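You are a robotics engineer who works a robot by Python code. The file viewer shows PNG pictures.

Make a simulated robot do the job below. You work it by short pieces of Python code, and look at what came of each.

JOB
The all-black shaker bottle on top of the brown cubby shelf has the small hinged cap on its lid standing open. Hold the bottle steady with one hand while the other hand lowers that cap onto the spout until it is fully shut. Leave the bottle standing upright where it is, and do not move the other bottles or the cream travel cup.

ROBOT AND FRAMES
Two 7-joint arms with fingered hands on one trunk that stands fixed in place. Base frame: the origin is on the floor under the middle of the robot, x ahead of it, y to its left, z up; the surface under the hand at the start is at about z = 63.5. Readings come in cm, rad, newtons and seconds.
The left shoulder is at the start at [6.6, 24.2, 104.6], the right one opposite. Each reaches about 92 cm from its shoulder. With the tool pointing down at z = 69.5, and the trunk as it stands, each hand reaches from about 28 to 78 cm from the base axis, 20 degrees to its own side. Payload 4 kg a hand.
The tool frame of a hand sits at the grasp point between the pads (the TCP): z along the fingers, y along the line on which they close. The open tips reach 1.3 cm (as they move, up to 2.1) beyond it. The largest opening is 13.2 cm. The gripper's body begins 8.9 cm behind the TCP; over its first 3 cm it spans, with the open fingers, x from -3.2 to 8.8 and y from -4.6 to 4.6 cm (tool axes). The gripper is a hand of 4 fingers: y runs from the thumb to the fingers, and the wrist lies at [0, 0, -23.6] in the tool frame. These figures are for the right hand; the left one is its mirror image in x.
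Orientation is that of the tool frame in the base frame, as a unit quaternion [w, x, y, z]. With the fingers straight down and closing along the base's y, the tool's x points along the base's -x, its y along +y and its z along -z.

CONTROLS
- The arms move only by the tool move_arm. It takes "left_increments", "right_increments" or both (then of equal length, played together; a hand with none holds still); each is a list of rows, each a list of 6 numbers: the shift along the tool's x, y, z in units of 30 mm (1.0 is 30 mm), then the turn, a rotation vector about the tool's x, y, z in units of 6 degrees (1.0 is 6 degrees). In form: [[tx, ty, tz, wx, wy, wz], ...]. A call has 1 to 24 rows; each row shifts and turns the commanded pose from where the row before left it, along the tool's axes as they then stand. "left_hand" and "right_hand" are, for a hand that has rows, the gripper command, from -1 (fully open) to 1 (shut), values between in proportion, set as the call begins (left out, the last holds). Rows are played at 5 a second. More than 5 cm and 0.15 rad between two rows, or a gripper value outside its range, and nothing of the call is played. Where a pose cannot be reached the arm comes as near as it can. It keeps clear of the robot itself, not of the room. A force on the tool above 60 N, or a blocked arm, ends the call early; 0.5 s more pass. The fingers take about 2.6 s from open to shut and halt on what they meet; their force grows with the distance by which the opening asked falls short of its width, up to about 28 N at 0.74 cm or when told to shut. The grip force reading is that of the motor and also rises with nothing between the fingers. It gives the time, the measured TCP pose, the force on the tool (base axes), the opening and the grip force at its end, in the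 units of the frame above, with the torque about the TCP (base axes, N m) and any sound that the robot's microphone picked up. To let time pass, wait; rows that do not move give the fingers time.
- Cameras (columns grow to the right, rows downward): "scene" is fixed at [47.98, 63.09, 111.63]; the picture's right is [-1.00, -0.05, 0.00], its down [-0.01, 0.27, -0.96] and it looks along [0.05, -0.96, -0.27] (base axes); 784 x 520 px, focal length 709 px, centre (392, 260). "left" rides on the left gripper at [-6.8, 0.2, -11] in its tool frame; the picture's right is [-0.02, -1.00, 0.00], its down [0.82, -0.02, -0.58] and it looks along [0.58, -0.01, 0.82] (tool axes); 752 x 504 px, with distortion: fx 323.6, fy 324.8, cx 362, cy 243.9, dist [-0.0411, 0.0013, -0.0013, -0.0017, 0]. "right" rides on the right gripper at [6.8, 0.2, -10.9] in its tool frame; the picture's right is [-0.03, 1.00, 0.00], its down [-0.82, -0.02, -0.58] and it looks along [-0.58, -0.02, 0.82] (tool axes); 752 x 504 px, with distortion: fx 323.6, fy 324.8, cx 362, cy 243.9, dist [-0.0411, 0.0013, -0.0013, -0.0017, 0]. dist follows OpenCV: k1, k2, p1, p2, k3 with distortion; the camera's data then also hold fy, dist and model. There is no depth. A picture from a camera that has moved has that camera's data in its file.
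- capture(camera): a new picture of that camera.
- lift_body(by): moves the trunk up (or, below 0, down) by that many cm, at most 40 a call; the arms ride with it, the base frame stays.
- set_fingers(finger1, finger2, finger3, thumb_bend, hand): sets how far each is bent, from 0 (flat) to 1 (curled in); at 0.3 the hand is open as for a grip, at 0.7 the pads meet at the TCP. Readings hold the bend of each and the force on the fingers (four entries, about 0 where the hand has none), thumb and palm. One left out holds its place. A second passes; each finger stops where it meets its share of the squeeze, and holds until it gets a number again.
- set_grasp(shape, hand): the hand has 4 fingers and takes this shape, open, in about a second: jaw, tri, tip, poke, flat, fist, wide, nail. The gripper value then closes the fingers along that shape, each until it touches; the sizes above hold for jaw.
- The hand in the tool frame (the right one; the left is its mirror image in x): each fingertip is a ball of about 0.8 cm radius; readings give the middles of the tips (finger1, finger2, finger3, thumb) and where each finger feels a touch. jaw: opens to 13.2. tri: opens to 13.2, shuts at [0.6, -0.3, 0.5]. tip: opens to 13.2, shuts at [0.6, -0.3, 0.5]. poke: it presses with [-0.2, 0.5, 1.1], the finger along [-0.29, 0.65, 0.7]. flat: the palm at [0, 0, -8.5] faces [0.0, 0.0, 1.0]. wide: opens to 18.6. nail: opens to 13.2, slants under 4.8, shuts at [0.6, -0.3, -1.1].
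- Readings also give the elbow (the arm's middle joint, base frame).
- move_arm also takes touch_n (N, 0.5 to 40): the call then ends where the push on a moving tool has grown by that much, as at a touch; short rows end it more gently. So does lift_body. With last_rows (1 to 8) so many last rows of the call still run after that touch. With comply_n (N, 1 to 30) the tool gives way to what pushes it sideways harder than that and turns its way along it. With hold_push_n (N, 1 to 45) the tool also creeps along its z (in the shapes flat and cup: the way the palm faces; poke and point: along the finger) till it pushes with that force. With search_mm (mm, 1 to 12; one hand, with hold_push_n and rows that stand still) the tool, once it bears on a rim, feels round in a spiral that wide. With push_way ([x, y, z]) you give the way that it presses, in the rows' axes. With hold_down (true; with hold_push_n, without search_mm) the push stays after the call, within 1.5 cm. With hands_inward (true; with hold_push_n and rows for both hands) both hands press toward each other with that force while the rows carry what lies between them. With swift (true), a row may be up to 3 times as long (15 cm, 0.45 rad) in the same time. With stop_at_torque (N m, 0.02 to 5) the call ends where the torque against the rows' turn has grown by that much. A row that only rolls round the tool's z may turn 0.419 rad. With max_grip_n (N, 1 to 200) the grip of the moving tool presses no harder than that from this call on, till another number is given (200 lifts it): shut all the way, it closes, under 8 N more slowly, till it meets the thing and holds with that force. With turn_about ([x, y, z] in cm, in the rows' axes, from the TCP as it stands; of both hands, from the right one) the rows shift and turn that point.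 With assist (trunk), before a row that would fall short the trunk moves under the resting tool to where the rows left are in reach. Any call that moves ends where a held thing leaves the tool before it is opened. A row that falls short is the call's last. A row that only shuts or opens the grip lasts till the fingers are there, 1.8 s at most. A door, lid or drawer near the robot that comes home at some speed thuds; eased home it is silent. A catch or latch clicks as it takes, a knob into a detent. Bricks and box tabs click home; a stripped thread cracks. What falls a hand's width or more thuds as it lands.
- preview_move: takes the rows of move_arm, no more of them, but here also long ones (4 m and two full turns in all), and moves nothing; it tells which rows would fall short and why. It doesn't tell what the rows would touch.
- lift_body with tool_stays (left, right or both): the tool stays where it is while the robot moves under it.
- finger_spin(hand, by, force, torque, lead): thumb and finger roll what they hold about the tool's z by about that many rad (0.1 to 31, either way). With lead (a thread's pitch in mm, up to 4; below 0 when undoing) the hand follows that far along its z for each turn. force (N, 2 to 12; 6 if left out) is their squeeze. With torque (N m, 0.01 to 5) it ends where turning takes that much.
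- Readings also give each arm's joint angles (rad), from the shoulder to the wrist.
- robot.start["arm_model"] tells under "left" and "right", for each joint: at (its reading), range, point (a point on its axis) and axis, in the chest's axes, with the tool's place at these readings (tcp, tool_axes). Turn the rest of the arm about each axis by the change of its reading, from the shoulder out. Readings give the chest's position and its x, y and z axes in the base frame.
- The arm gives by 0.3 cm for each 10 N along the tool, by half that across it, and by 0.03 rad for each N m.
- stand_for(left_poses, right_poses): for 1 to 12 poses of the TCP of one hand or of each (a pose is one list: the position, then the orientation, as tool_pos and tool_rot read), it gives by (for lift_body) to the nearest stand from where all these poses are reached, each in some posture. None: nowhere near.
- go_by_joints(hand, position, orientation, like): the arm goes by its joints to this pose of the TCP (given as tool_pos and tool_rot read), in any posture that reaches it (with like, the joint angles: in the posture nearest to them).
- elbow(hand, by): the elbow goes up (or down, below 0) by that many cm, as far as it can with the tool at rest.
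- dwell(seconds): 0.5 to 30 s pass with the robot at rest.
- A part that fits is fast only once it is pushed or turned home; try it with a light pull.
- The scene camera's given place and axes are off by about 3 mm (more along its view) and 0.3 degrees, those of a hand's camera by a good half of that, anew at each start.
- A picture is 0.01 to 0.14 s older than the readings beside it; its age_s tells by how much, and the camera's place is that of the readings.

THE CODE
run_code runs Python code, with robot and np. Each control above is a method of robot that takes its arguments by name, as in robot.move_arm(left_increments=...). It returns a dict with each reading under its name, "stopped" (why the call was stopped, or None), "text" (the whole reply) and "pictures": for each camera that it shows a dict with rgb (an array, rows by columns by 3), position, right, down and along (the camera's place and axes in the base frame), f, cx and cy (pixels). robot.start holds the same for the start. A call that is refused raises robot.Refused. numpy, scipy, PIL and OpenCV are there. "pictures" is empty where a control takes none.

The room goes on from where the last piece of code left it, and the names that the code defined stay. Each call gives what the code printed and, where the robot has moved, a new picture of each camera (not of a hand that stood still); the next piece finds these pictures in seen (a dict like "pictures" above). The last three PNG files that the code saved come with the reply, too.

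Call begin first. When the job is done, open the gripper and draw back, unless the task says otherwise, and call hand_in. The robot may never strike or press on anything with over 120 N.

Request:
begin()

```text
The code runs in /workdir/runs/start0.
t: 0.0
left_tool_pos: [51.42, 17.54, 102.25]
left_tool_rot: [0.0, 0.0, 1.0, 0.0]
left_force: [-0.1, 0.2, -0.3]
left_moment: [-0.02, 0.0, 0.0]
left_opening: 13.21
left_grip_force: 0.1
left_shape: jaw
left_bend: [0.3, 0.3, 0.3, 0.3]
left_finger forces: [0.1, 0.0, 0.0, 0.0, 0.0, 0.0]
left_fingertips: [[-1.83, 7.43, 0.55], [1.74, 7.42, 0.53], [1.79, -7.42, 0.49], [-1.78, -7.35, 0.52]]
left_joint angles: [1.948, 0.63, -1.22, 1.677, -1.342, 2.011, -0.443]
left_elbow: [36.03, 42.74, 111.66]
right_tool_pos: [60.76, -29.45, 101.63]
right_tool_rot: [-0.001, 0.0, 1.0, 0.001]
right_force: [-0.2, 0.0, -0.3]
right_moment: [0.03, 0.0, 0.0]
right_opening: 13.2
right_grip_force: 0.1
right_shape: jaw
right_bend: [0.3, 0.3, 0.3, 0.3]
right_finger forces: [0.0, 0.1, 0.1, 0.1, 0.0, 0.1]
right_fingertips: [[1.86, 7.4, 0.48], [-1.83, 7.38, 0.44], [-1.75, -7.34, 0.49], [1.83, -7.48, 0.51]]
right_joint angles: [1.958, 0.688, -1.29, 1.286, 1.616, -2.011, -0.937]
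right_elbow: [34.97, -44.32, 111.23]
trunk travel left (down, up): [-27.5, 48.0]
chest position: [4.83, 0.13, 104.84]
chest axes: [[0.9837, -0.0002, -0.18], [0.0002, 1.0, 0.0], [0.18, 0.0, 0.9837]]
at 0 s; pictures: scene, right, left
```

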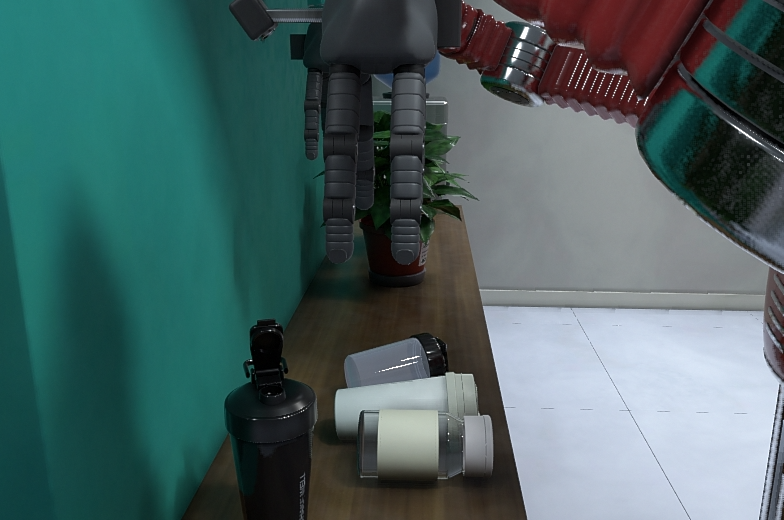

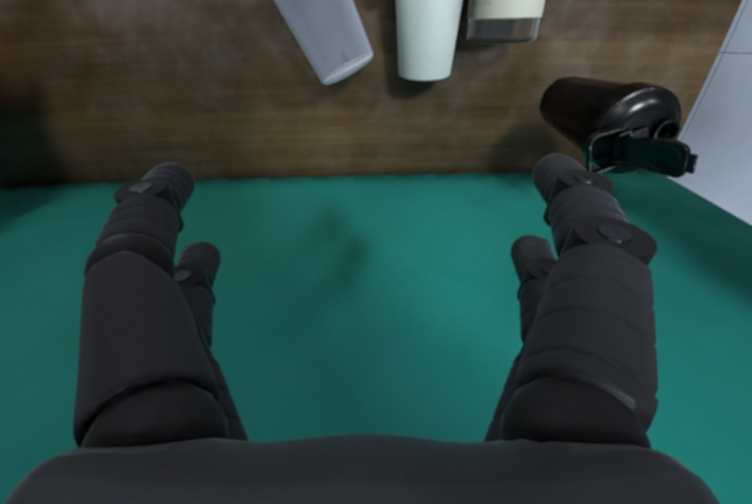

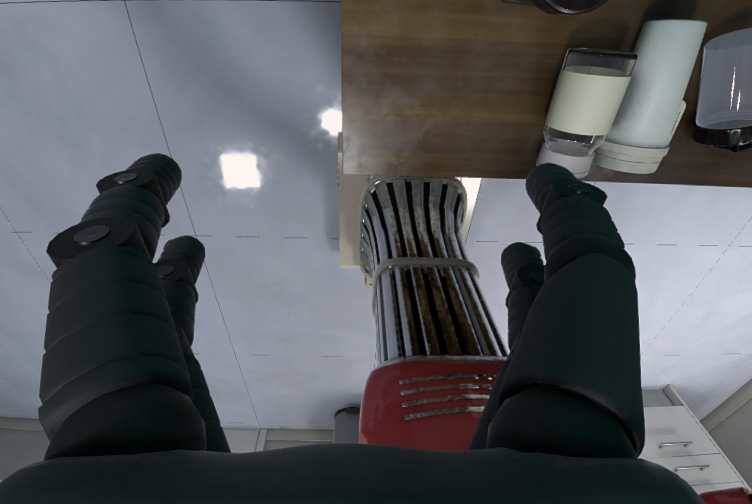

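```python
import numpy as np, cv2
from PIL import Image
S=robot.start
print(S.keys())
for k,v in S['pictures'].items():
    print(k,{a:b for a,b in v.items() if a!='rgb'})
print(S['arm_model'])
def crop(p,box,s,name,gamma=0.6):
    im=p['rgb'].astype(float)/255
    im=(im**gamma*255).astype(np.uint8)
    x0,y0,x1,y1=box
    I=Image.fromarray(im[y0:y1,x0:x1]).resize(((x1-x0)*s,(y1-y0)*s),Image.BICUBIC)
    I.save(name)
crop(S['pictures']['scene'],(200,300,340,520),5,'a.png')
crop(S['pictures']['right'],(520,50,720,200),5,'b.png')
```

```text
dict_keys(['stopped', 'text', 't', 'left_tool_pos', 'left_tool_rot', 'left_force', 'left_moment', 'left_opening', 'left_grip_force', 'left_shape', 'left_bend', 'left_finger forces', 'left_fingertips', 'left_joint angles', 'left_elbow', 'right_tool_pos', 'right_tool_rot', 'right_force', 'right_moment', 'right_opening', 'right_grip_force', 'right_shape', 'right_bend', 'right_finger forces', 'right_fingertips', 'right_joint angles', 'right_elbow', 'trunk travel left (down, up)', 'chest position', 'chest axes', 'pictures', 'arm_model'])
scene {'position': array([ 47.98,  63.09, 111.63]), 'right': array([-0.9985, -0.0549,  0.    ]), 'down': array([-0.0149,  0.2705, -0.9626]), 'along': array([ 0.0529, -0.9612, -0.2709]), 'f': 708.7, 'cx': 392.0, 'cy': 260.0, 'age_s': 0.063}
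right {'position': array([ 53.91, -29.22, 112.52]), 'right': array([ 2.400e-02,  9.997e-01, -4.000e-04]), 'down': array([ 0.8165, -0.0194,  0.5771]), 'along': array([ 0.577 , -0.0142, -0.8166]), 'f': 323.6, 'cx': 362.0, 'cy': 243.9, 'fy': 324.8, 'dist': array([-0.0411,  0.0013, -0.0013, -0.0017,  0.    ]), 'model': 'radial', 'age_s': 0.042}
left {'position': array([ 58.37,  17.87, 113.42]), 'right': array([ 2.580e-02, -9.997e-01,  8.000e-04]), 'down': array([-0.815 , -0.0206,  0.5791]), 'along': array([-0.5789, -0.0156, -0.8153]), 'f': 323.6, 'cx': 362.0, 'cy': 243.9, 'fy': 324.8, 'dist': array([-0.0411,  0.0013, -0.0013, -0.0017,  0.    ]), 'model': 'radial', 'age_s': 0.023}
{'left': {'at': [1.94796, 0.63006, -1.21999, 1.67813, -1.34216, 2.01079, -0.44296], 'range': [[-1.15192, 2.96706], [-0.40143, 2.56563], [-2.56563, 2.56563], [0.03491, 2.51327], [-2.86234, 2.86234], [-2.00713, 2.00713], [-3.00197, 3.00197]], 'point': [[1.85, 17.04, 0.13], [1.85, 24.24, 0.13], [9.82, 30.49, 3.3], [29.6, 42.73, 12.3], [35.21, 35.75, 18.49], [41.97, 17.61, 29.34], [42.96, 17.61, 23.93]], 'axis': [[0.0, -1.0, 0.0], [-0.3693, 0.0, 0.9293], [-0.7509, -0.5892, -0.2984], [0.5349, -0.2776, -0.798], [-0.3047, 0.8175, -0.4887], [0.8888, 0.4285, 0.1626], [-0.18, 0.0, 0.9837]], 'slides': [False, False, False, False, False, False, False], 'tcp': [46.23, 17.61, 6.09], 'tool_axes': [[-0.9837, 0.0002, -0.18], [0.0002, 1.0, 0.0], [0.18, 0.0, -0.9837]]}, 'right': {'at': [1.95861, 0.68696, -1.29015, 1.28666, 1.61705, -2.01097, -0.93777], 'range': [[-1.15192, 2.96706], [-0.40143, 2.56563], [-2.56563, 2.56563], [0.03491, 2.51327], [-2.86234, 2.86234], [-2.00713, 2.00713], [-3.00197, 3.00197]], 'point': [[1.85, -17.04, 0.13], [1.85, -24.24, 0.13], [9.44, -30.97, 3.24], [28.57, -44.37, 12.01], [36.98, -41.3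, 18.2], [51.21, -29.42, 30.41], [52.2, -29.42, 25.0]], 'axis': [[0.0, -1.0, 0.0], [0.3793, 0.0, -0.9253], [0.7154, -0.6341, 0.2933], [-0.527, -0.2142, 0.8224], [0.6409, 0.5354, 0.5501], [0.5819, -0.8062, 0.1067], [0.1799, -0.0004, -0.9837]], 'slides': [False, False, False, False, False, False, False], 'tcp': [55.46, -29.42, 7.16], 'tool_axes': [[-0.9837, 0.0, -0.1799], [0.0001, 1.0, -0.0004], [0.1799, -0.0004, -0.9837]]}}
at 0 s; pictures: a.png, b.png
```

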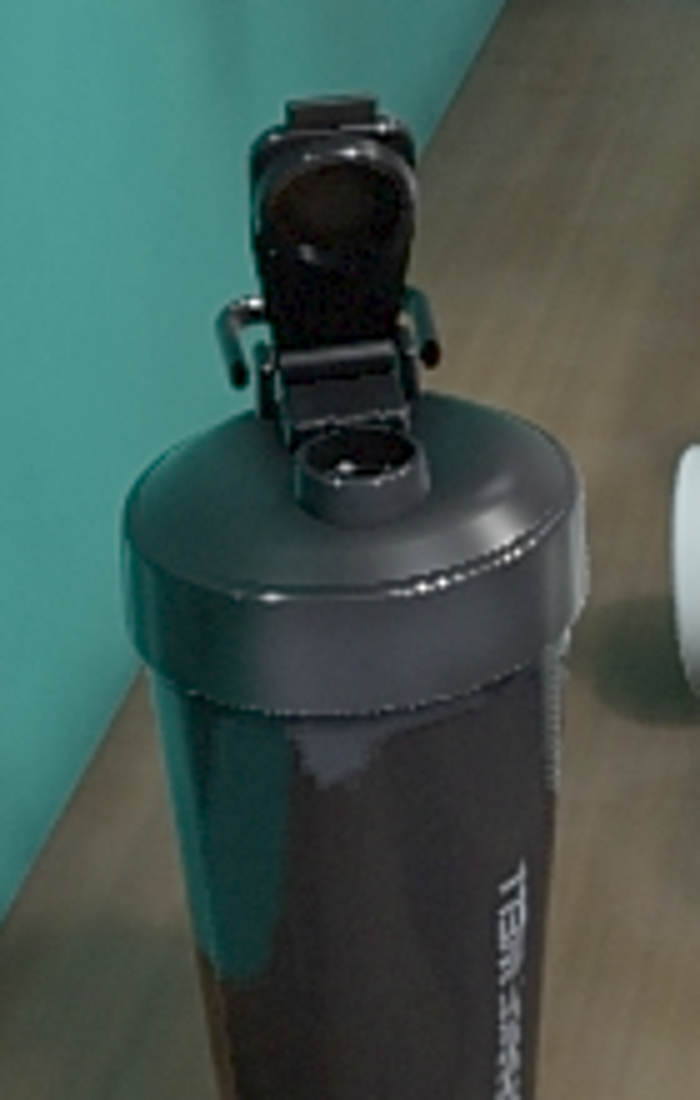

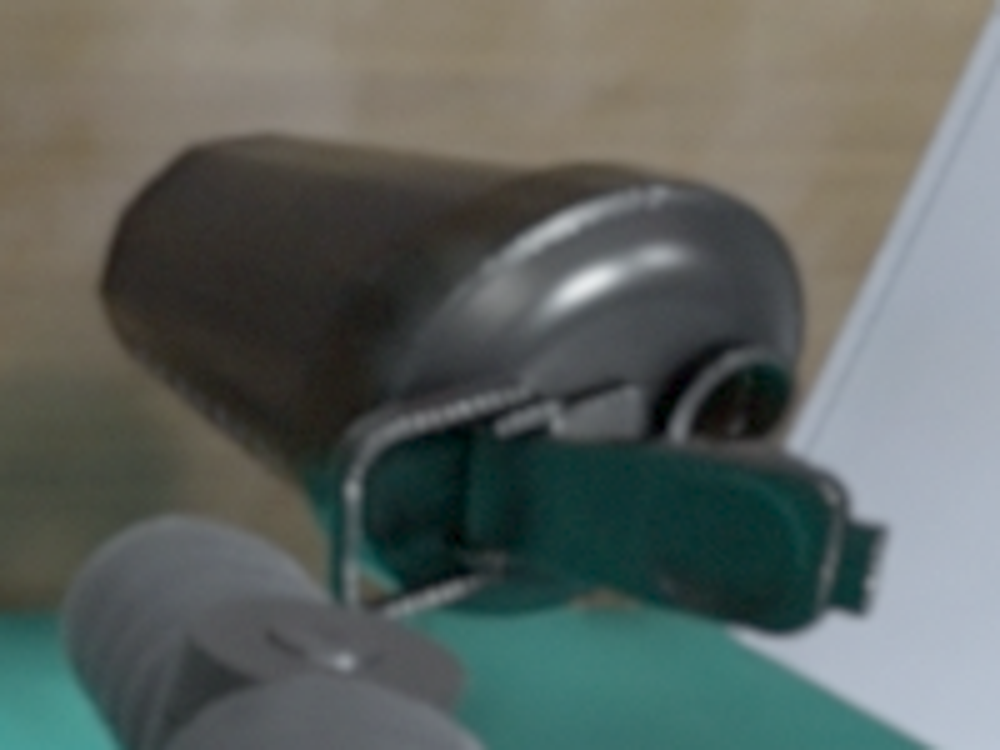

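```python
from scipy.spatial.transform import Rotation as Rot
def ray(p,u,v):
    if 'dist' in p:
        K=np.array([[p['f'],0,p['cx']],[0,p['fy'],p['cy']],[0,0,1.]])
        x,y=cv2.undistortPoints(np.array([[[u,v]]],float),K,np.array(p['dist'],float))[0,0]
    else:
        x=(u-p['cx'])/p['f'];y=(v-p['cy'])/p['f']
    d=x*np.array(p['right'])+y*np.array(p['down'])+np.array(p['along'])
    return np.array(p['position'],float),d/np.linalg.norm(d)
def tri(*obs):
    A=np.zeros((3,3));b=np.zeros(3);rs=[]
    for p,u,v in obs:
        o,d=ray(p,u,v);M=np.eye(3)-np.outer(d,d);A+=M;b+=M@o;rs.append((o,M))
    X=np.linalg.solve(A,b)
    return X.round(2),[round(float(np.linalg.norm(M@(X-o))),2) for o,M in rs]
def onz(p,u,v,z):
    o,d=ray(p,u,v);return (o+d*(z-o[2])/d[2]).round(2)
def proj(p,X):
    X=np.atleast_2d(np.array(X,float))-np.array(p['position'])
    c=np.stack([X@p['right'],X@p['down'],X@p['along']],1)
    if 'dist' in p:
        K=np.array([[p['f'],0,p['cx']],[0,p['fy'],p['cy']],[0,0,1.]])
        return cv2.projectPoints(c,np.zeros(3),np.zeros(3),K,np.array(p['dist'],float))[0][:,0]
    return np.stack([p['cx']+p['f']*c[:,0]/c[:,2],p['cy']+p['f']*c[:,1]/c[:,2]],1)
P0=S['pictures'];sc,ri,le=P0['scene'],P0['right'],P0['left']
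print('spout',tri((sc,272,391),(ri,667,130)))
print('tip',tri((sc,266.4,320),(ri,695.6,164)))
for n,(u,v) in dict(wall1=(200,182),wall2=(500,176),wall3=(660,174),edge1=(730,20),edge2=(680,140),bot=(541,105),bot2=(570,78)).items(): print(n,onz(ri,u,v,63.5))
for n,(u,v) in dict(e1=(342,10),e2=(342,170),e3=(700,187),b=(570,14)).items(): print(n,onz(le,u,v,63.5))
for n,(u,v) in dict(w=(185,518),w2=(300,300),f=(528,518),f2=(480,300),c=(360,478),c2=(492,478),pot=(397,287)).items(): print(n,onz(sc,u,v,63.5))
```

```text
spout (array([63.13,  1.08, 80.8 ]), [0.08, 0.08])
tip (array([63.95, -1.13, 87.33]), [0.18, 0.18])
wall1 [ 75.48 -56.46  63.5 ]
wall2 [75.59 -7.23 63.5 ]
wall3 [75.57 20.14 63.5 ]
edge1 [53.73 19.6  63.5 ]
edge2 [69.84 20.66 63.5 ]
bot [64.66 -3.52 63.5 ]
bot2 [61.08 -0.36 63.5 ]
e1 [59.08 20.35 63.5 ]
e2 [37.56 20.55 63.5 ]
e3 [ 36.62 -42.68  63.5 ]
b [59.9  -9.14 63.5 ]
w [74.25 -2.5  63.5 ]
w2 [ 74.87 -75.84  63.5 ]
f [36.81 -4.56 63.5 ]
f2 [ 37.34 -77.9   63.5 ]
c [ 55.91 -11.23  63.5 ]
c2 [ 40.12 -12.1   63.5 ]
pot [ 55.07 -85.77  63.5 ]
at 0 s; pictures: none, as the robot has not moved
```

```python
last=dict(S)
def q2R(q): return Rot.from_quat([q[1],q[2],q[3],q[0]])
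def R2q(R):
    q=R.as_quat();return [float(q[3]),float(q[0]),float(q[1]),float(q[2])]
def pose(h): return np.array(last[h+'_tool_pos'],float),q2R(last[h+'_tool_rot'])
def frame(z,x):
    z=np.array(z,float);z/=np.linalg.norm(z);x=np.array(x,float);x-=z*(x@z);x/=np.linalg.norm(x)
    return Rot.from_matrix(np.stack([x,np.cross(z,x),z],1))
def rows_to(p0,R0,p1,R1,step=2.0,ang=0.1,n=None):
    p1=np.array(p1,float)
    rv=(R0.inv()*R1).as_rotvec()
    if n is None: n=max(1,int(np.ceil(np.linalg.norm(p1-p0)/step)),int(np.ceil(np.linalg.norm(rv)/ang)))
    out=[]
    for i in range(n):
        Ri=R0*Rot.from_rotvec(rv*i/n)
        out.append(list(map(float,list(Ri.inv().apply((p1-p0)/n)/3)+list(rv/n/np.radians(6)))))
    return out
def upd(r,show=True,h=None):
    last.update({k:v for k,v in r.items() if k!='pictures'})
    if show:
        for hh in ([h] if h else ['left','right']):
            print(hh,{k[len(hh)+1:]:v for k,v in r.items() if k.startswith(hh+'_')})
        print('t',r.get('t'),'stopped',r.get('stopped'), {k:v for k,v in r.items() if 'sound' in k or 'hear' in k})
    return r
def go(h,p,R=None,step=2.0,ang=0.1,show=True,**kw):
    p0,R0=pose(h)
    if R is None:R=R0
    rows=rows_to(p0,R0,p,R,step,ang)
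    for i in range(0,len(rows),24):
        r=robot.move_arm(**{h+'_increments':rows[i:i+24]},**kw);upd(r,False)
        if r['stopped']:break
    return upd(r,show,h)
def prev(h,*wps):
    p0,R0=pose(h);rows=[]
    for p,R in wps:
        rows+=rows_to(p0,R0,p,R,n=24//len(wps));p0,R0=np.array(p,float),R
    r=robot.preview_move(**{h+'_increments':rows});print(r['text']);return r
def sideL(phi,th):
    phi,th=np.radians(phi),np.radians(th)
    return frame([np.sin(phi)*np.cos(th),-np.cos(phi)*np.cos(th),-np.sin(th)],[0,0,-1])
B=np.array([63.3,-1.3,71.0])
for phi,th in [(20,10),(35,10),(20,25),(0,10)]:
    R=sideL(phi,th);z=R.apply([0,0,1])
    print(phi,th)
    prev('left',(B-z*14+[0,0,10],R),(B-z*12,R),(B,R))
```

```text
20 10
every row is in reach
left fingertips at the last pose, as now bent (base frame): [[70.5, 0.5, 72.9], [70.3, 1.1, 69.3], [56.4, -4.0, 69.3], [56.6, -4.5, 72.9]]
35 10
every row is in reach
left fingertips at the last pose, as now bent (base frame): [[69.8, 2.3, 72.8], [69.4, 2.9, 69.3], [57.3, -5.6, 69.3], [57.6, -6.1, 72.8]]
20 25
every row is in reach
left fingertips at the last pose, as now bent (base frame): [[70.6, 0.1, 72.6], [70.1, 1.6, 69.3], [56.2, -3.5, 69.3], [56.7, -4.9, 72.6]]
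0 10
left hand would fall short: row 14, 15, 16, 17, 18, 19, 20, 21, 22, 23, 24 (row 14: joint 7 at its end (1 is at the shoulder); short by 1.1 cm and 0.0 rad; another posture of the arm reaches the last pose; with assist the robot looks for a place from which the rows are in reach)
left fingertips at the last pose, as now bent (base frame): [[70.6, -2.1, 72.9], [70.6, -1.4, 69.3], [55.8, -1.4, 69.3], [55.8, -2.1, 72.9]]
at 0 s; pictures: scene
```

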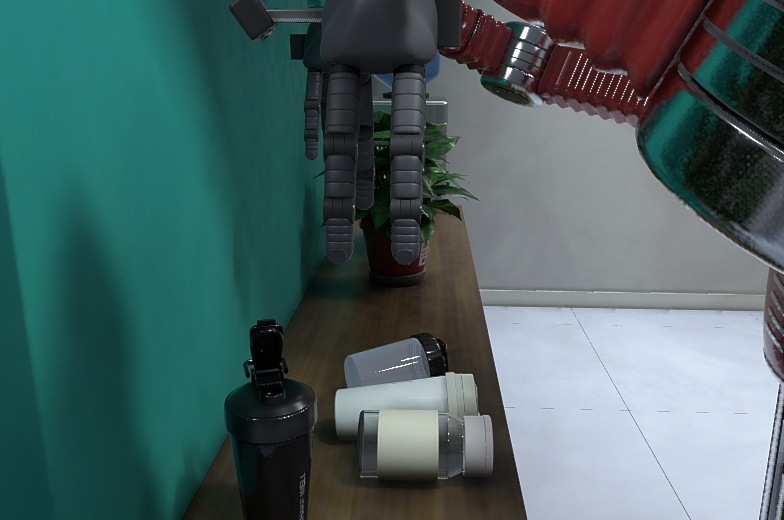

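```python
RL=sideL(30,12);zL=RL.apply([0,0,1])
r=go('left',B-zL*15+[0,0,14],RL,step=2,ang=0.1)
print(r['text'])
```

```text
left {'tool_pos': [55.84, 11.37, 88.4], 'tool_rot': [0.544, 0.388, 0.673, -0.316], 'force': [-0.2, -0.2, 0.1], 'moment': [0.0, -0.03, 0.0], 'opening': 13.21, 'grip_force': 0.0, 'shape': 'jaw', 'bend': [0.3, 0.3, 0.3, 0.3], 'finger forces': [0.0, 0.0, 0.1, 0.0, 0.0, 0.0], 'fingertips': [[-1.83, 7.43, 0.55], [1.74, 7.42, 0.53], [1.79, -7.42, 0.49], [-1.78, -7.35, 0.52]], 'joint angles': [1.044, 1.114, -1.066, 2.072, -1.257, 0.278, -2.225], 'elbow': [21.35, 55.06, 93.92]}
t 4.5 stopped None {}
t: 4.5
left_tool_pos: [55.84, 11.37, 88.4]
left_tool_rot: [0.544, 0.388, 0.673, -0.316]
left_force: [-0.2, -0.2, 0.1]
left_moment: [0.0, -0.03, 0.0]
left_opening: 13.21
left_grip_force: 0.0
left_shape: jaw
left_bend: [0.3, 0.3, 0.3, 0.3]
left_finger forces: [0.0, 0.0, 0.1, 0.0, 0.0, 0.0]
left_fingertips: [[-1.83, 7.43, 0.55], [1.74, 7.42, 0.53], [1.79, -7.42, 0.49], [-1.78, -7.35, 0.52]]
left_joint angles: [1.044, 1.114, -1.066, 2.072, -1.257, 0.278, -2.225]
left_elbow: [21.35, 55.06, 93.92]
right_tool_pos: [60.75, -29.45, 101.61]
right_tool_rot: [-0.001, 0.0, 1.0, 0.001]
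right_force: [0.5, 0.0, -0.1]
right_moment: [0.04, 0.01, -0.01]
right_opening: 13.2
right_grip_force: 0.0
right_shape: jaw
right_bend: [0.3, 0.3, 0.3, 0.3]
right_finger forces: [0.0, 0.0, 0.1, 0.1, 0.0, 0.1]
right_fingertips: [[1.86, 7.4, 0.48], [-1.83, 7.38, 0.44], [-1.75, -7.34, 0.49], [1.83, -7.48, 0.51]]
right_joint angles: [1.958, 0.686, -1.29, 1.286, 1.618, -2.011, -0.939]
right_elbow: [34.97, -44.32, 111.23]
left joints allow a turn about the tool's z of: [0.873, -6.283]
trunk travel left (down, up): [-27.5, 48.0]
chest position: [4.81, 0.13, 104.85]
chest axes: [[0.9837, -0.0002, -0.1797], [0.0002, 1.0, 0.0], [0.1797, 0.0, 0.9837]]
at 5 s; pictures: scene, left
```

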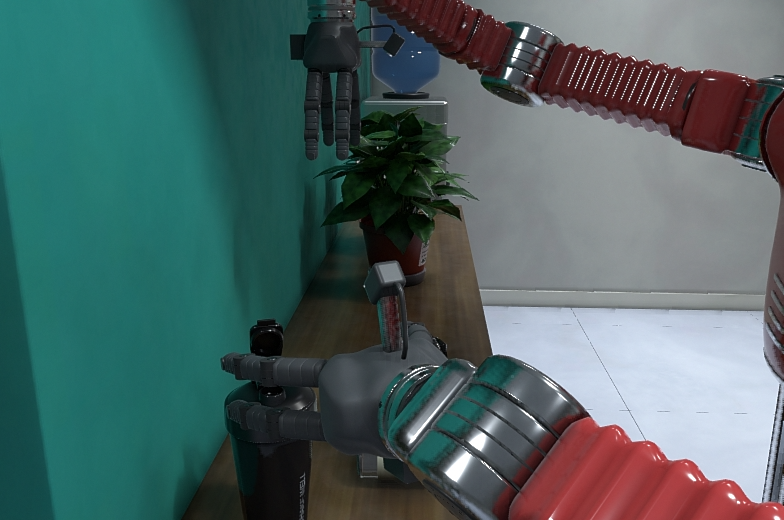

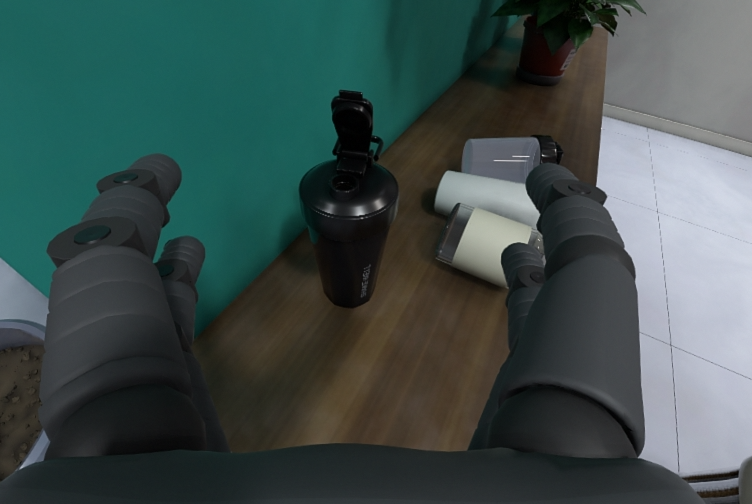

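```python
P1=dict(seen)
crop(seen['left'],(280,70,420,320),4,'a.png')
RR=frame([0.35,0.0,-1],[-1,0,0])
prev('right',([54,-8,94],RR))
r=go('right',[54,-8,94],RR)
```

```text
every row is in reach
right fingertips at the last pose, as now bent (base frame): [[52.4, -0.7, 93.1], [55.8, -0.7, 94.3], [55.8, -15.5, 94.3], [52.4, -15.5, 93.1]]
right {'tool_pos': [53.96, -7.92, 94.04], 'tool_rot': [0.168, -0.001, 0.986, -0.001], 'force': [-0.4, -0.1, 0.0], 'moment': [-0.01, 0.02, 0.0], 'opening': 13.2, 'grip_force': 0.0, 'shape': 'jaw', 'bend': [0.3, 0.3, 0.3, 0.3], 'finger forces': [0.1, 0.1, 0.1, 0.0, 0.1, 0.0], 'fingertips': [[1.86, 7.4, 0.48], [-1.83, 7.38, 0.44], [-1.75, -7.34, 0.49], [1.83, -7.48, 0.51]], 'joint angles': [1.997, 0.524, -1.524, 1.908, 1.497, -1.602, -0.192], 'elbow': [37.64, -39.11, 112.96]}
t 8.0 stopped None {}
at 8 s; pictures: scene, right, a.png
```

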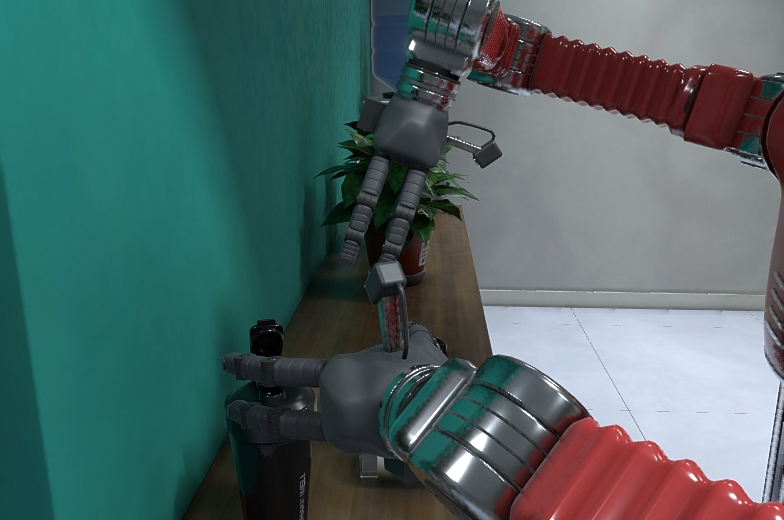

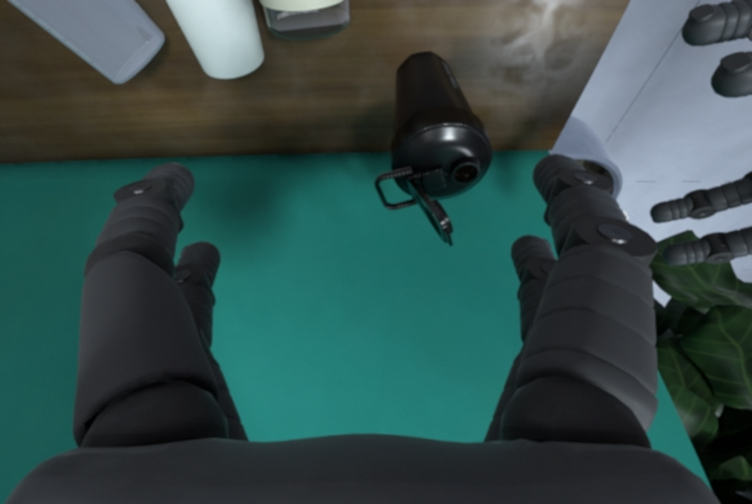

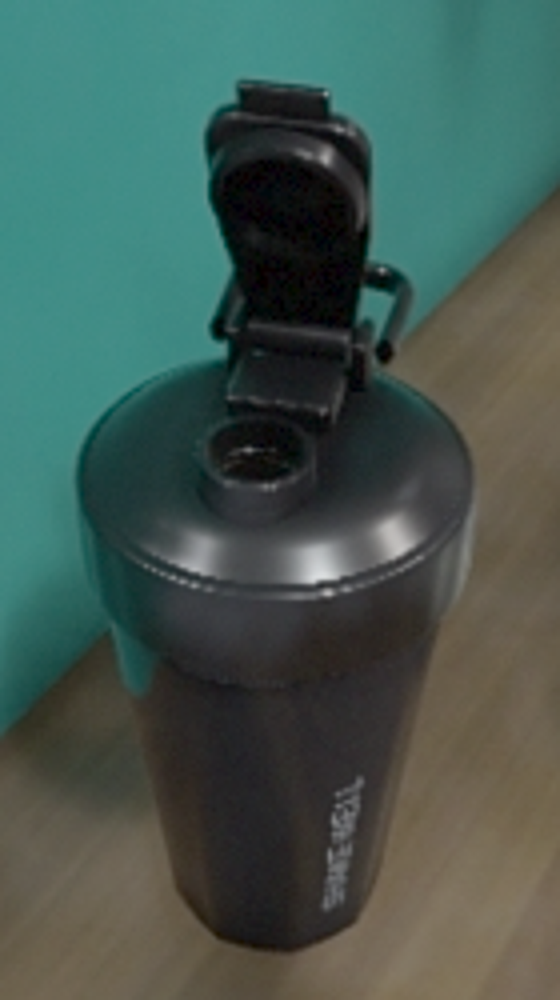

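```python
P2=dict(seen)
crop(P2['right'],(360,110,510,260),7,'a.png',0.5)
crop(P1['left'],(290,80,410,230),7,'b.png',0.5)
crop(P0['scene'],(215,310,325,450),7,'c.png',0.5)
```

```text
at 8 s; pictures: a.png, b.png, c.png
```

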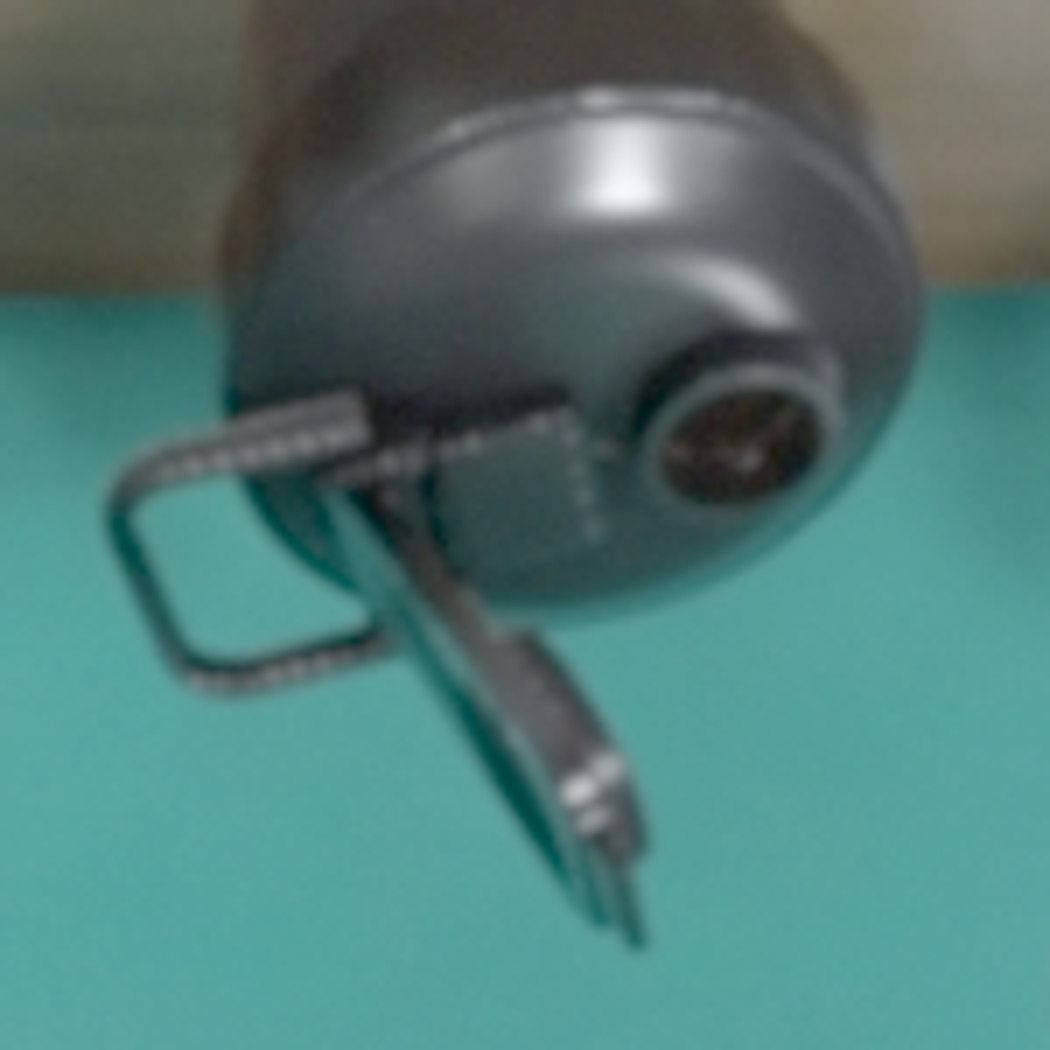

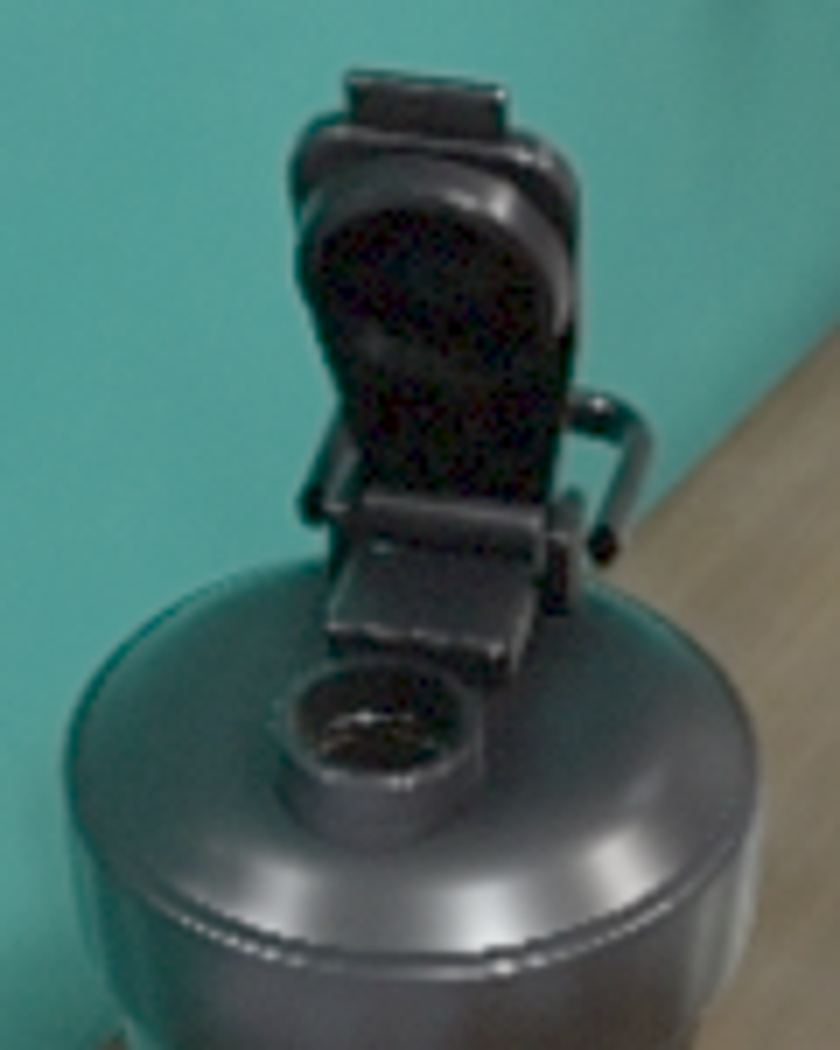

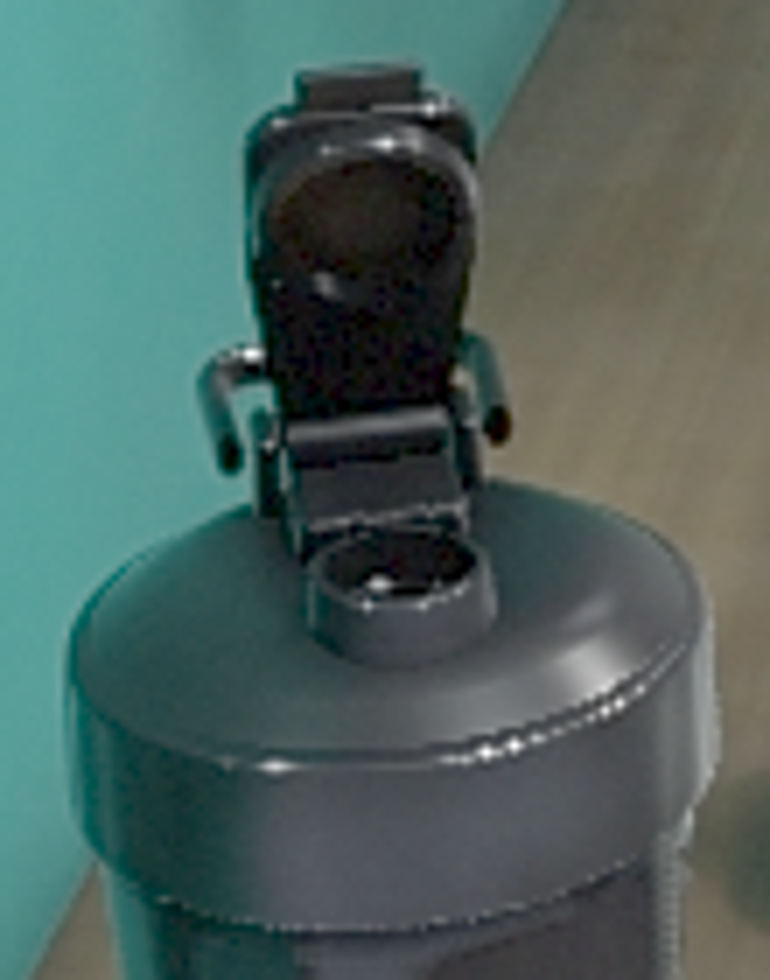

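```python
def A(u,v): return (P2['right'],360+u/7-.5,110+v/7-.5)
def Bb(u,v): return (P1['left'],290+u/7-.5,80+v/7-.5)
def C(u,v): return (P0['scene'],215+u/7-.5,310+v/7-.5)
print('spout',tri(A(742,442),Bb(380,718),C(400,566)),tri(A(742,442),Bb(380,718)))
print('tip far',tri(A(640,948),Bb(348,73),C(298,72)))
print('tip near',tri(A(605,860),Bb(505,92),C(420,68)))
print('block near',tri(A(565,415),Bb(505,650),C(462,515)))
print('block far',tri(A(598,540),Bb(330,625),C(303,528)))
print('loop end near',tri(A(360,420),Bb(603,545),C(497,425)))
print('loop end far',tri(Bb(310,508),C(230,455)))
print('hinge L',tri(Bb(365,510),C(288,435)),'hinge R',tri(Bb(540,528),C(445,425)))
print('loop corner near',tri(A(125,490),Bb(635,415),C(482,345)))
# lid rim circle fit
from scipy.optimize import least_squares
obs=[A(460,128),A(600,98),A(720,103),A(850,180),A(915,300),A(350,190),Bb(170,910),Bb(290,955),Bb(505,965),Bb(660,905),Bb(745,800),Bb(75,790),C(275,765),C(510,745),C(610,705),C(150,735),C(700,620),C(75,660)]
def res(x): 
    return [np.linalg.norm(onz2(*o,x[2])[:2]-x[:2])-x[3] for o in obs]
def onz2(p,u,v,z):
    o,d=ray(p,u,v);return o+d*(z-o[2])/d[2]
f=least_squares(res,[63.3,-1.3,78,4.5]);print(f.x,np.round(f.fun,2))
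for uv in [(335,304),(352,307),(368,300),(324,290),(376,287)]: print(onz(P1['left'],*uv,63.5))
for uv in [(397,70),(412,54),(430,52),(446,62)]: print(onz(P2['right'],*uv,63.5))
```

```text
spout (array([63.4 ,  0.98, 80.9 ]), [0.12, 0.23, 0.32]) (array([63.64,  0.96, 80.85]), [0.04, 0.04])
tip far (array([64.97, -1.05, 87.43]), [0.14, 0.23, 0.31])
tip near (array([63.43, -1.72, 87.32]), [0.15, 0.24, 0.36])
block near (array([63.03, -1.27, 80.67]), [0.18, 0.2, 0.36])
block far (array([65.12, -0.48, 80.76]), [0.17, 0.19, 0.33])
loop end near (array([63.01, -3.84, 80.84]), [0.11, 0.22, 0.3])
loop end far (array([66.18, -1.44, 81.45]), [0.19, 0.19])
hinge L (array([65.28, -1.35, 81.79]), [0.17, 0.17]) hinge R (array([63.3 , -2.41, 81.57]), [0.24, 0.24])
loop corner near (array([63.95, -6.71, 80.96]), [0.15, 0.36, 0.47])
[64.05355663 -0.81035039 79.03355928  4.30998682] [-0.02 -0.12 -0.1  -0.17  0.03  0.06  0.1  -0.09 -0.18 -0.23 -0.15  0.31
 -0.01  0.2   0.26 -0.14  0.45 -0.21]
[64.32  2.43 63.5 ]
[62.33  1.72 63.5 ]
[61.17 -0.15 63.5 ]
[66.63  1.45 63.5 ]
[61.26 -2.36 63.5 ]
[63.12 -3.89 63.5 ]
[61.32 -2.28 63.5 ]
[61.13 -0.25 63.5 ]
[62.27  1.78 63.5 ]
at 8 s; pictures: none, as the robot has not moved
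```

```python
print('tip far',tri(A(640,948),Bb(348,73)))
print('tip near',tri(A(605,860),Bb(505,92)))
print('block near',tri(A(565,415),Bb(505,650)))
print('block far',tri(A(598,540),Bb(330,625)))
print('loop end near',tri(A(360,420),Bb(603,545)))
print('loop corner near',tri(A(125,490),Bb(635,415)))
print('hinge near',tri(A(400,490),Bb(540,530)))
obs=obs[:12]
f=least_squares(res,[63.3,-1.3,78,4.5]);print(f.x,np.round(f.fun,2))
for z in [80.8,81.0,81.2,81.5]: print(z,onz(*Bb(365,512),z),onz(*Bb(540,530),z))
```

```text
tip far (array([65.24, -1.07, 87.41]), [0.03, 0.03])
tip near (array([63.68, -1.76, 87.33]), [0.03, 0.03])
block near (array([63.25, -1.3 , 80.68]), [0.0, 0.0])
block far (array([65.36, -0.51, 80.73]), [0.0, 0.0])
loop end near (array([63.23, -3.88, 80.8 ]), [0.04, 0.04])
loop corner near (array([64.27, -6.78, 80.94]), [0.1, 0.1])
hinge near (array([63.95, -3.33, 81.15]), [0.05, 0.05])
[64.36534505 -0.95290893 79.08544     4.50711071] [ 0.04  0.02  0.07 -0.03  0.06  0.01  0.02 -0.04  0.   -0.05 -0.08 -0.01]
80.8 [66.36 -2.88 80.8 ] [64.16 -3.77 80.8 ]
81.0 [66.18 -2.61 81.  ] [64.   -3.49 81.  ]
81.2 [66.   -2.33 81.2 ] [63.85 -3.21 81.2 ]
81.5 [65.73 -1.93 81.5 ] [63.62 -2.78 81.5 ]
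at 8 s; pictures: none, as the robot has not moved
```

```python
H=np.array([64.95,-2.8,81.15]);fw=np.array([-0.34,0.94,0]);fw/=np.linalg.norm(fw);up=np.array([0,0,1.]);ax=np.cross(fw,up)
r=upd(robot.set_grasp(shape='poke',hand='right'),h='right')
r=upd(robot.move_arm(left_increments=[[0]*6]*6,left_hand=-0.15),h='left')
r=upd(robot.move_arm(right_increments=[[0]*6]),h='right')
```

```text
right {'tool_pos': [53.96, -7.92, 94.04], 'tool_rot': [0.168, -0.001, 0.986, -0.001], 'force': [0.3, 0.4, 0.3], 'moment': [-0.01, 0.0, 0.03], 'opening': 0.02, 'grip_force': 0.1, 'shape': 'poke', 'bend': [0.8, 0.8, 0.8, 0.32], 'finger forces': [0.0, 0.0, 0.1, 0.1, 0.0, 0.0], 'fingertips': [[1.8, 0.81, -3.04], [-1.78, 0.97, -2.99], [-1.79, -0.96, -3.02], [0.17, 0.38, 0.45]], 'joint angles': [1.997, 0.524, -1.524, 1.908, 1.499, -1.602, -0.192], 'elbow': [37.64, -39.11, 112.96]}
t 9.6 stopped None {}
left {'tool_pos': [55.98, 11.49, 88.25], 'tool_rot': [0.545, 0.388, 0.674, -0.315], 'force': [0.5, 0.0, 0.4], 'mean force': [0.02, -0.05, -0.1], 'moment': [-0.01, 0.01, 0.03], 'opening': 7.64, 'grip_force': 0.0, 'shape': 'jaw', 'bend': [0.47, 0.47, 0.47, 0.47], 'finger forces': [0.1, 0.0, 0.1, 0.1, 0.0, 0.1], 'fingertips': [[-1.82, 4.61, 0.47], [1.86, 4.55, 0.48], [1.82, -4.52, 0.44], [-1.82, -4.6, 0.57]], 'joint angles': [1.03, 1.108, -1.058, 2.068, -1.257, 0.279, -2.234], 'elbow': [21.43, 54.57, 94.04]}
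t 12.2 stopped None {}
right {'tool_pos': [53.97, -7.92, 94.04], 'tool_rot': [0.168, -0.001, 0.986, -0.001], 'force': [-0.5, 0.5, 0.2], 'mean force': [0.55, 0.31, -0.15], 'moment': [0.0, -0.02, 0.01], 'opening': 0.02, 'grip_force': 0.0, 'shape': 'poke', 'bend': [0.81, 0.81, 0.81, 0.31], 'finger forces': [0.0, 0.1, 0.0, 0.0, 0.0, 0.1], 'fingertips': [[1.73, 1.08, -3.24], [-1.8, 1.07, -3.28], [-1.79, -1.09, -3.28], [0.04, -0.03, 0.55]], 'joint angles': [1.997, 0.524, -1.524, 1.908, 1.499, -1.602, -0.192], 'elbow': [37.64, -39.11, 112.96]}
t 12.5 stopped None {}
at 13 s; pictures: scene, right, left
```

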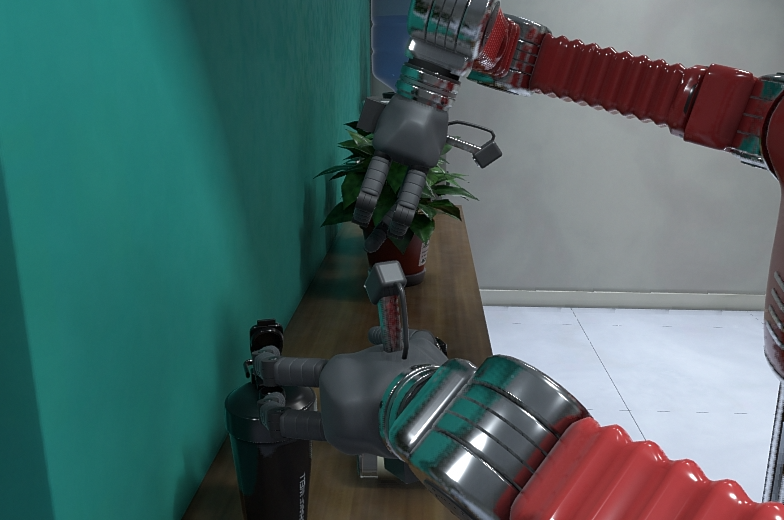

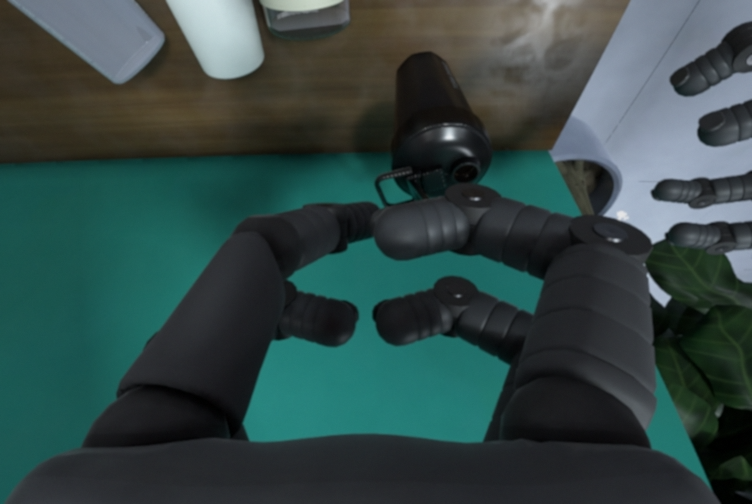

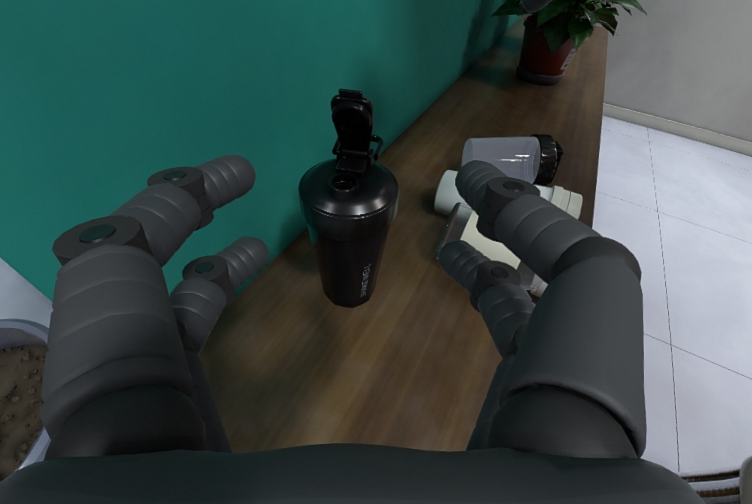

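```python
B=np.array([64.33,-0.92,70.8])
RL=sideL(28,9);zL=RL.apply([0,0,1])
prev('left',(B-zL*13+[0,0,1],RL),(B,RL))
r=go('left',B-zL*13+[0,0,1],RL,step=1.5,left_hand=-1,show=False)
r=go('left',B-zL*8,RL,step=1.0)
crop(seen['left'],(0,0,752,504),1,'a.png')
print(proj(seen['left'],[B,[64.33,-0.92,63.5],[64.33,-0.92,76]]))
```

```text
every row is in reach
left fingertips at the last pose, as now bent (base frame): [[68.8, 0.5, 72.6], [68.5, 1.0, 69.1], [60.5, -3.3, 69.0], [60.6, -3.8, 72.6]]
left {'tool_pos': [60.61, 5.87, 71.97], 'tool_rot': [0.558, 0.392, 0.651, -0.335], 'force': [0.3, 0.0, -0.1], 'moment': [0.02, 0.0, 0.0], 'opening': 13.14, 'grip_force': 0.0, 'shape': 'jaw', 'bend': [0.3, 0.3, 0.3, 0.3], 'finger forces': [0.0, 0.1, 0.0, 0.0, 0.0, 0.1], 'fingertips': [[-1.81, 7.39, 0.42], [1.83, 7.42, 0.55], [1.8, -7.45, 0.5], [-1.8, -7.37, 0.61]], 'joint angles': [0.621, 0.623, -0.735, 1.604, -1.129, 0.503, -2.882], 'elbow': [21.3, 43.07, 78.46]}
t 16.7 stopped None {}
[[348.8255241  247.29521619]
 [348.96055276 285.71356424]
 [348.70154429 212.06880809]]
at 17 s; pictures: scene, left, a.png
```

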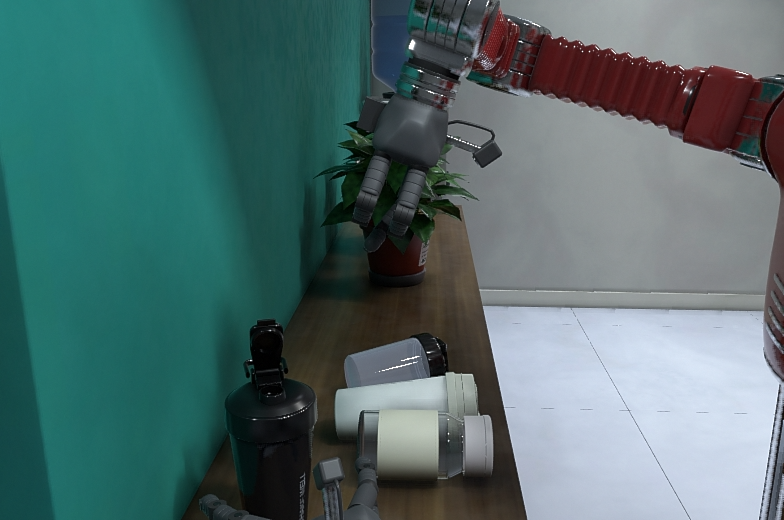

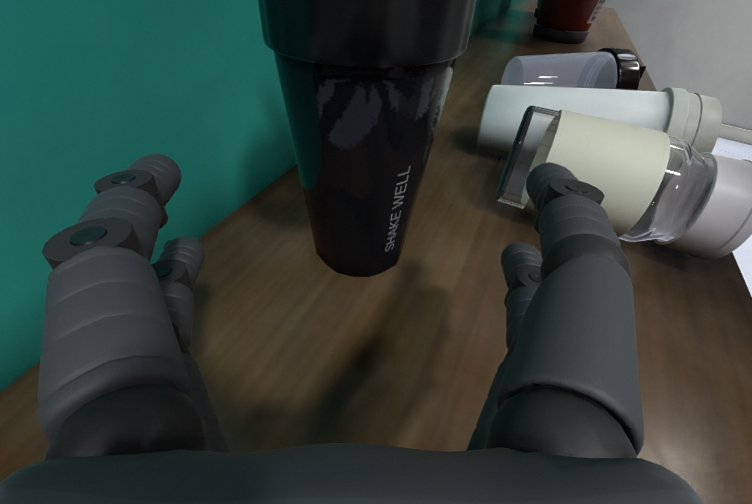

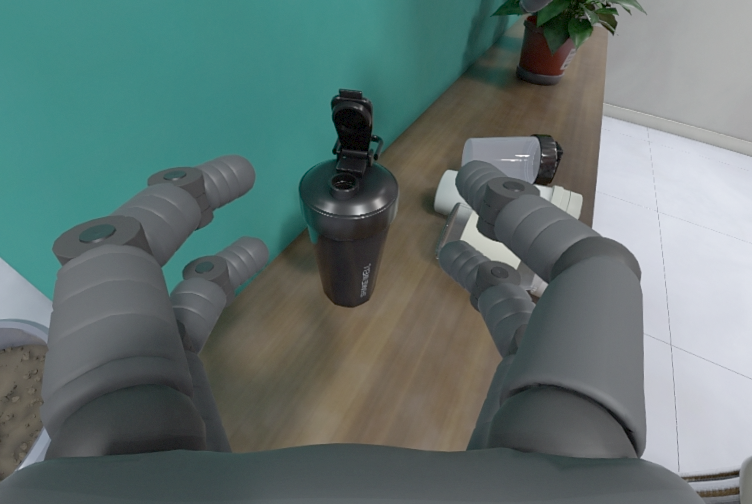

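```python
P3=dict(seen);p=P3['left']
im=((p['rgb']/255.)**0.6*255).astype(np.uint8).copy()
im=cv2.resize(im,None,fx=2,fy=2,interpolation=cv2.INTER_CUBIC)
t=np.linspace(0,2*np.pi,80)
for z,rad in [(63.5,3.1),(69,3.5),(72.6,3.8),(76.2,4.5)]:
    for u,v in proj(p,np.stack([64.33+rad*np.cos(t),-0.92+rad*np.sin(t),z+0*t],1)): cv2.circle(im,(int(2*u+.5),int(2*v+.5)),1,(255,0,0),-1)
Image.fromarray(im).save('a.png')
print(tri((p,528,106),(P1['left'],459,203)),tri((p,497,200),(P1['left'],435,258)))
print(onz(P2['right'],350,25,67),onz(P2['right'],265,33,67))
```

```text
(array([ 56.31, -14.38,  71.05]), [0.1, 0.1]) (array([56.21, -9.16, 65.34]), [0.1, 0.1])
[56.91 -9.08 67.  ] [ 57.37 -17.54  67.  ]
at 17 s; pictures: a.png
```

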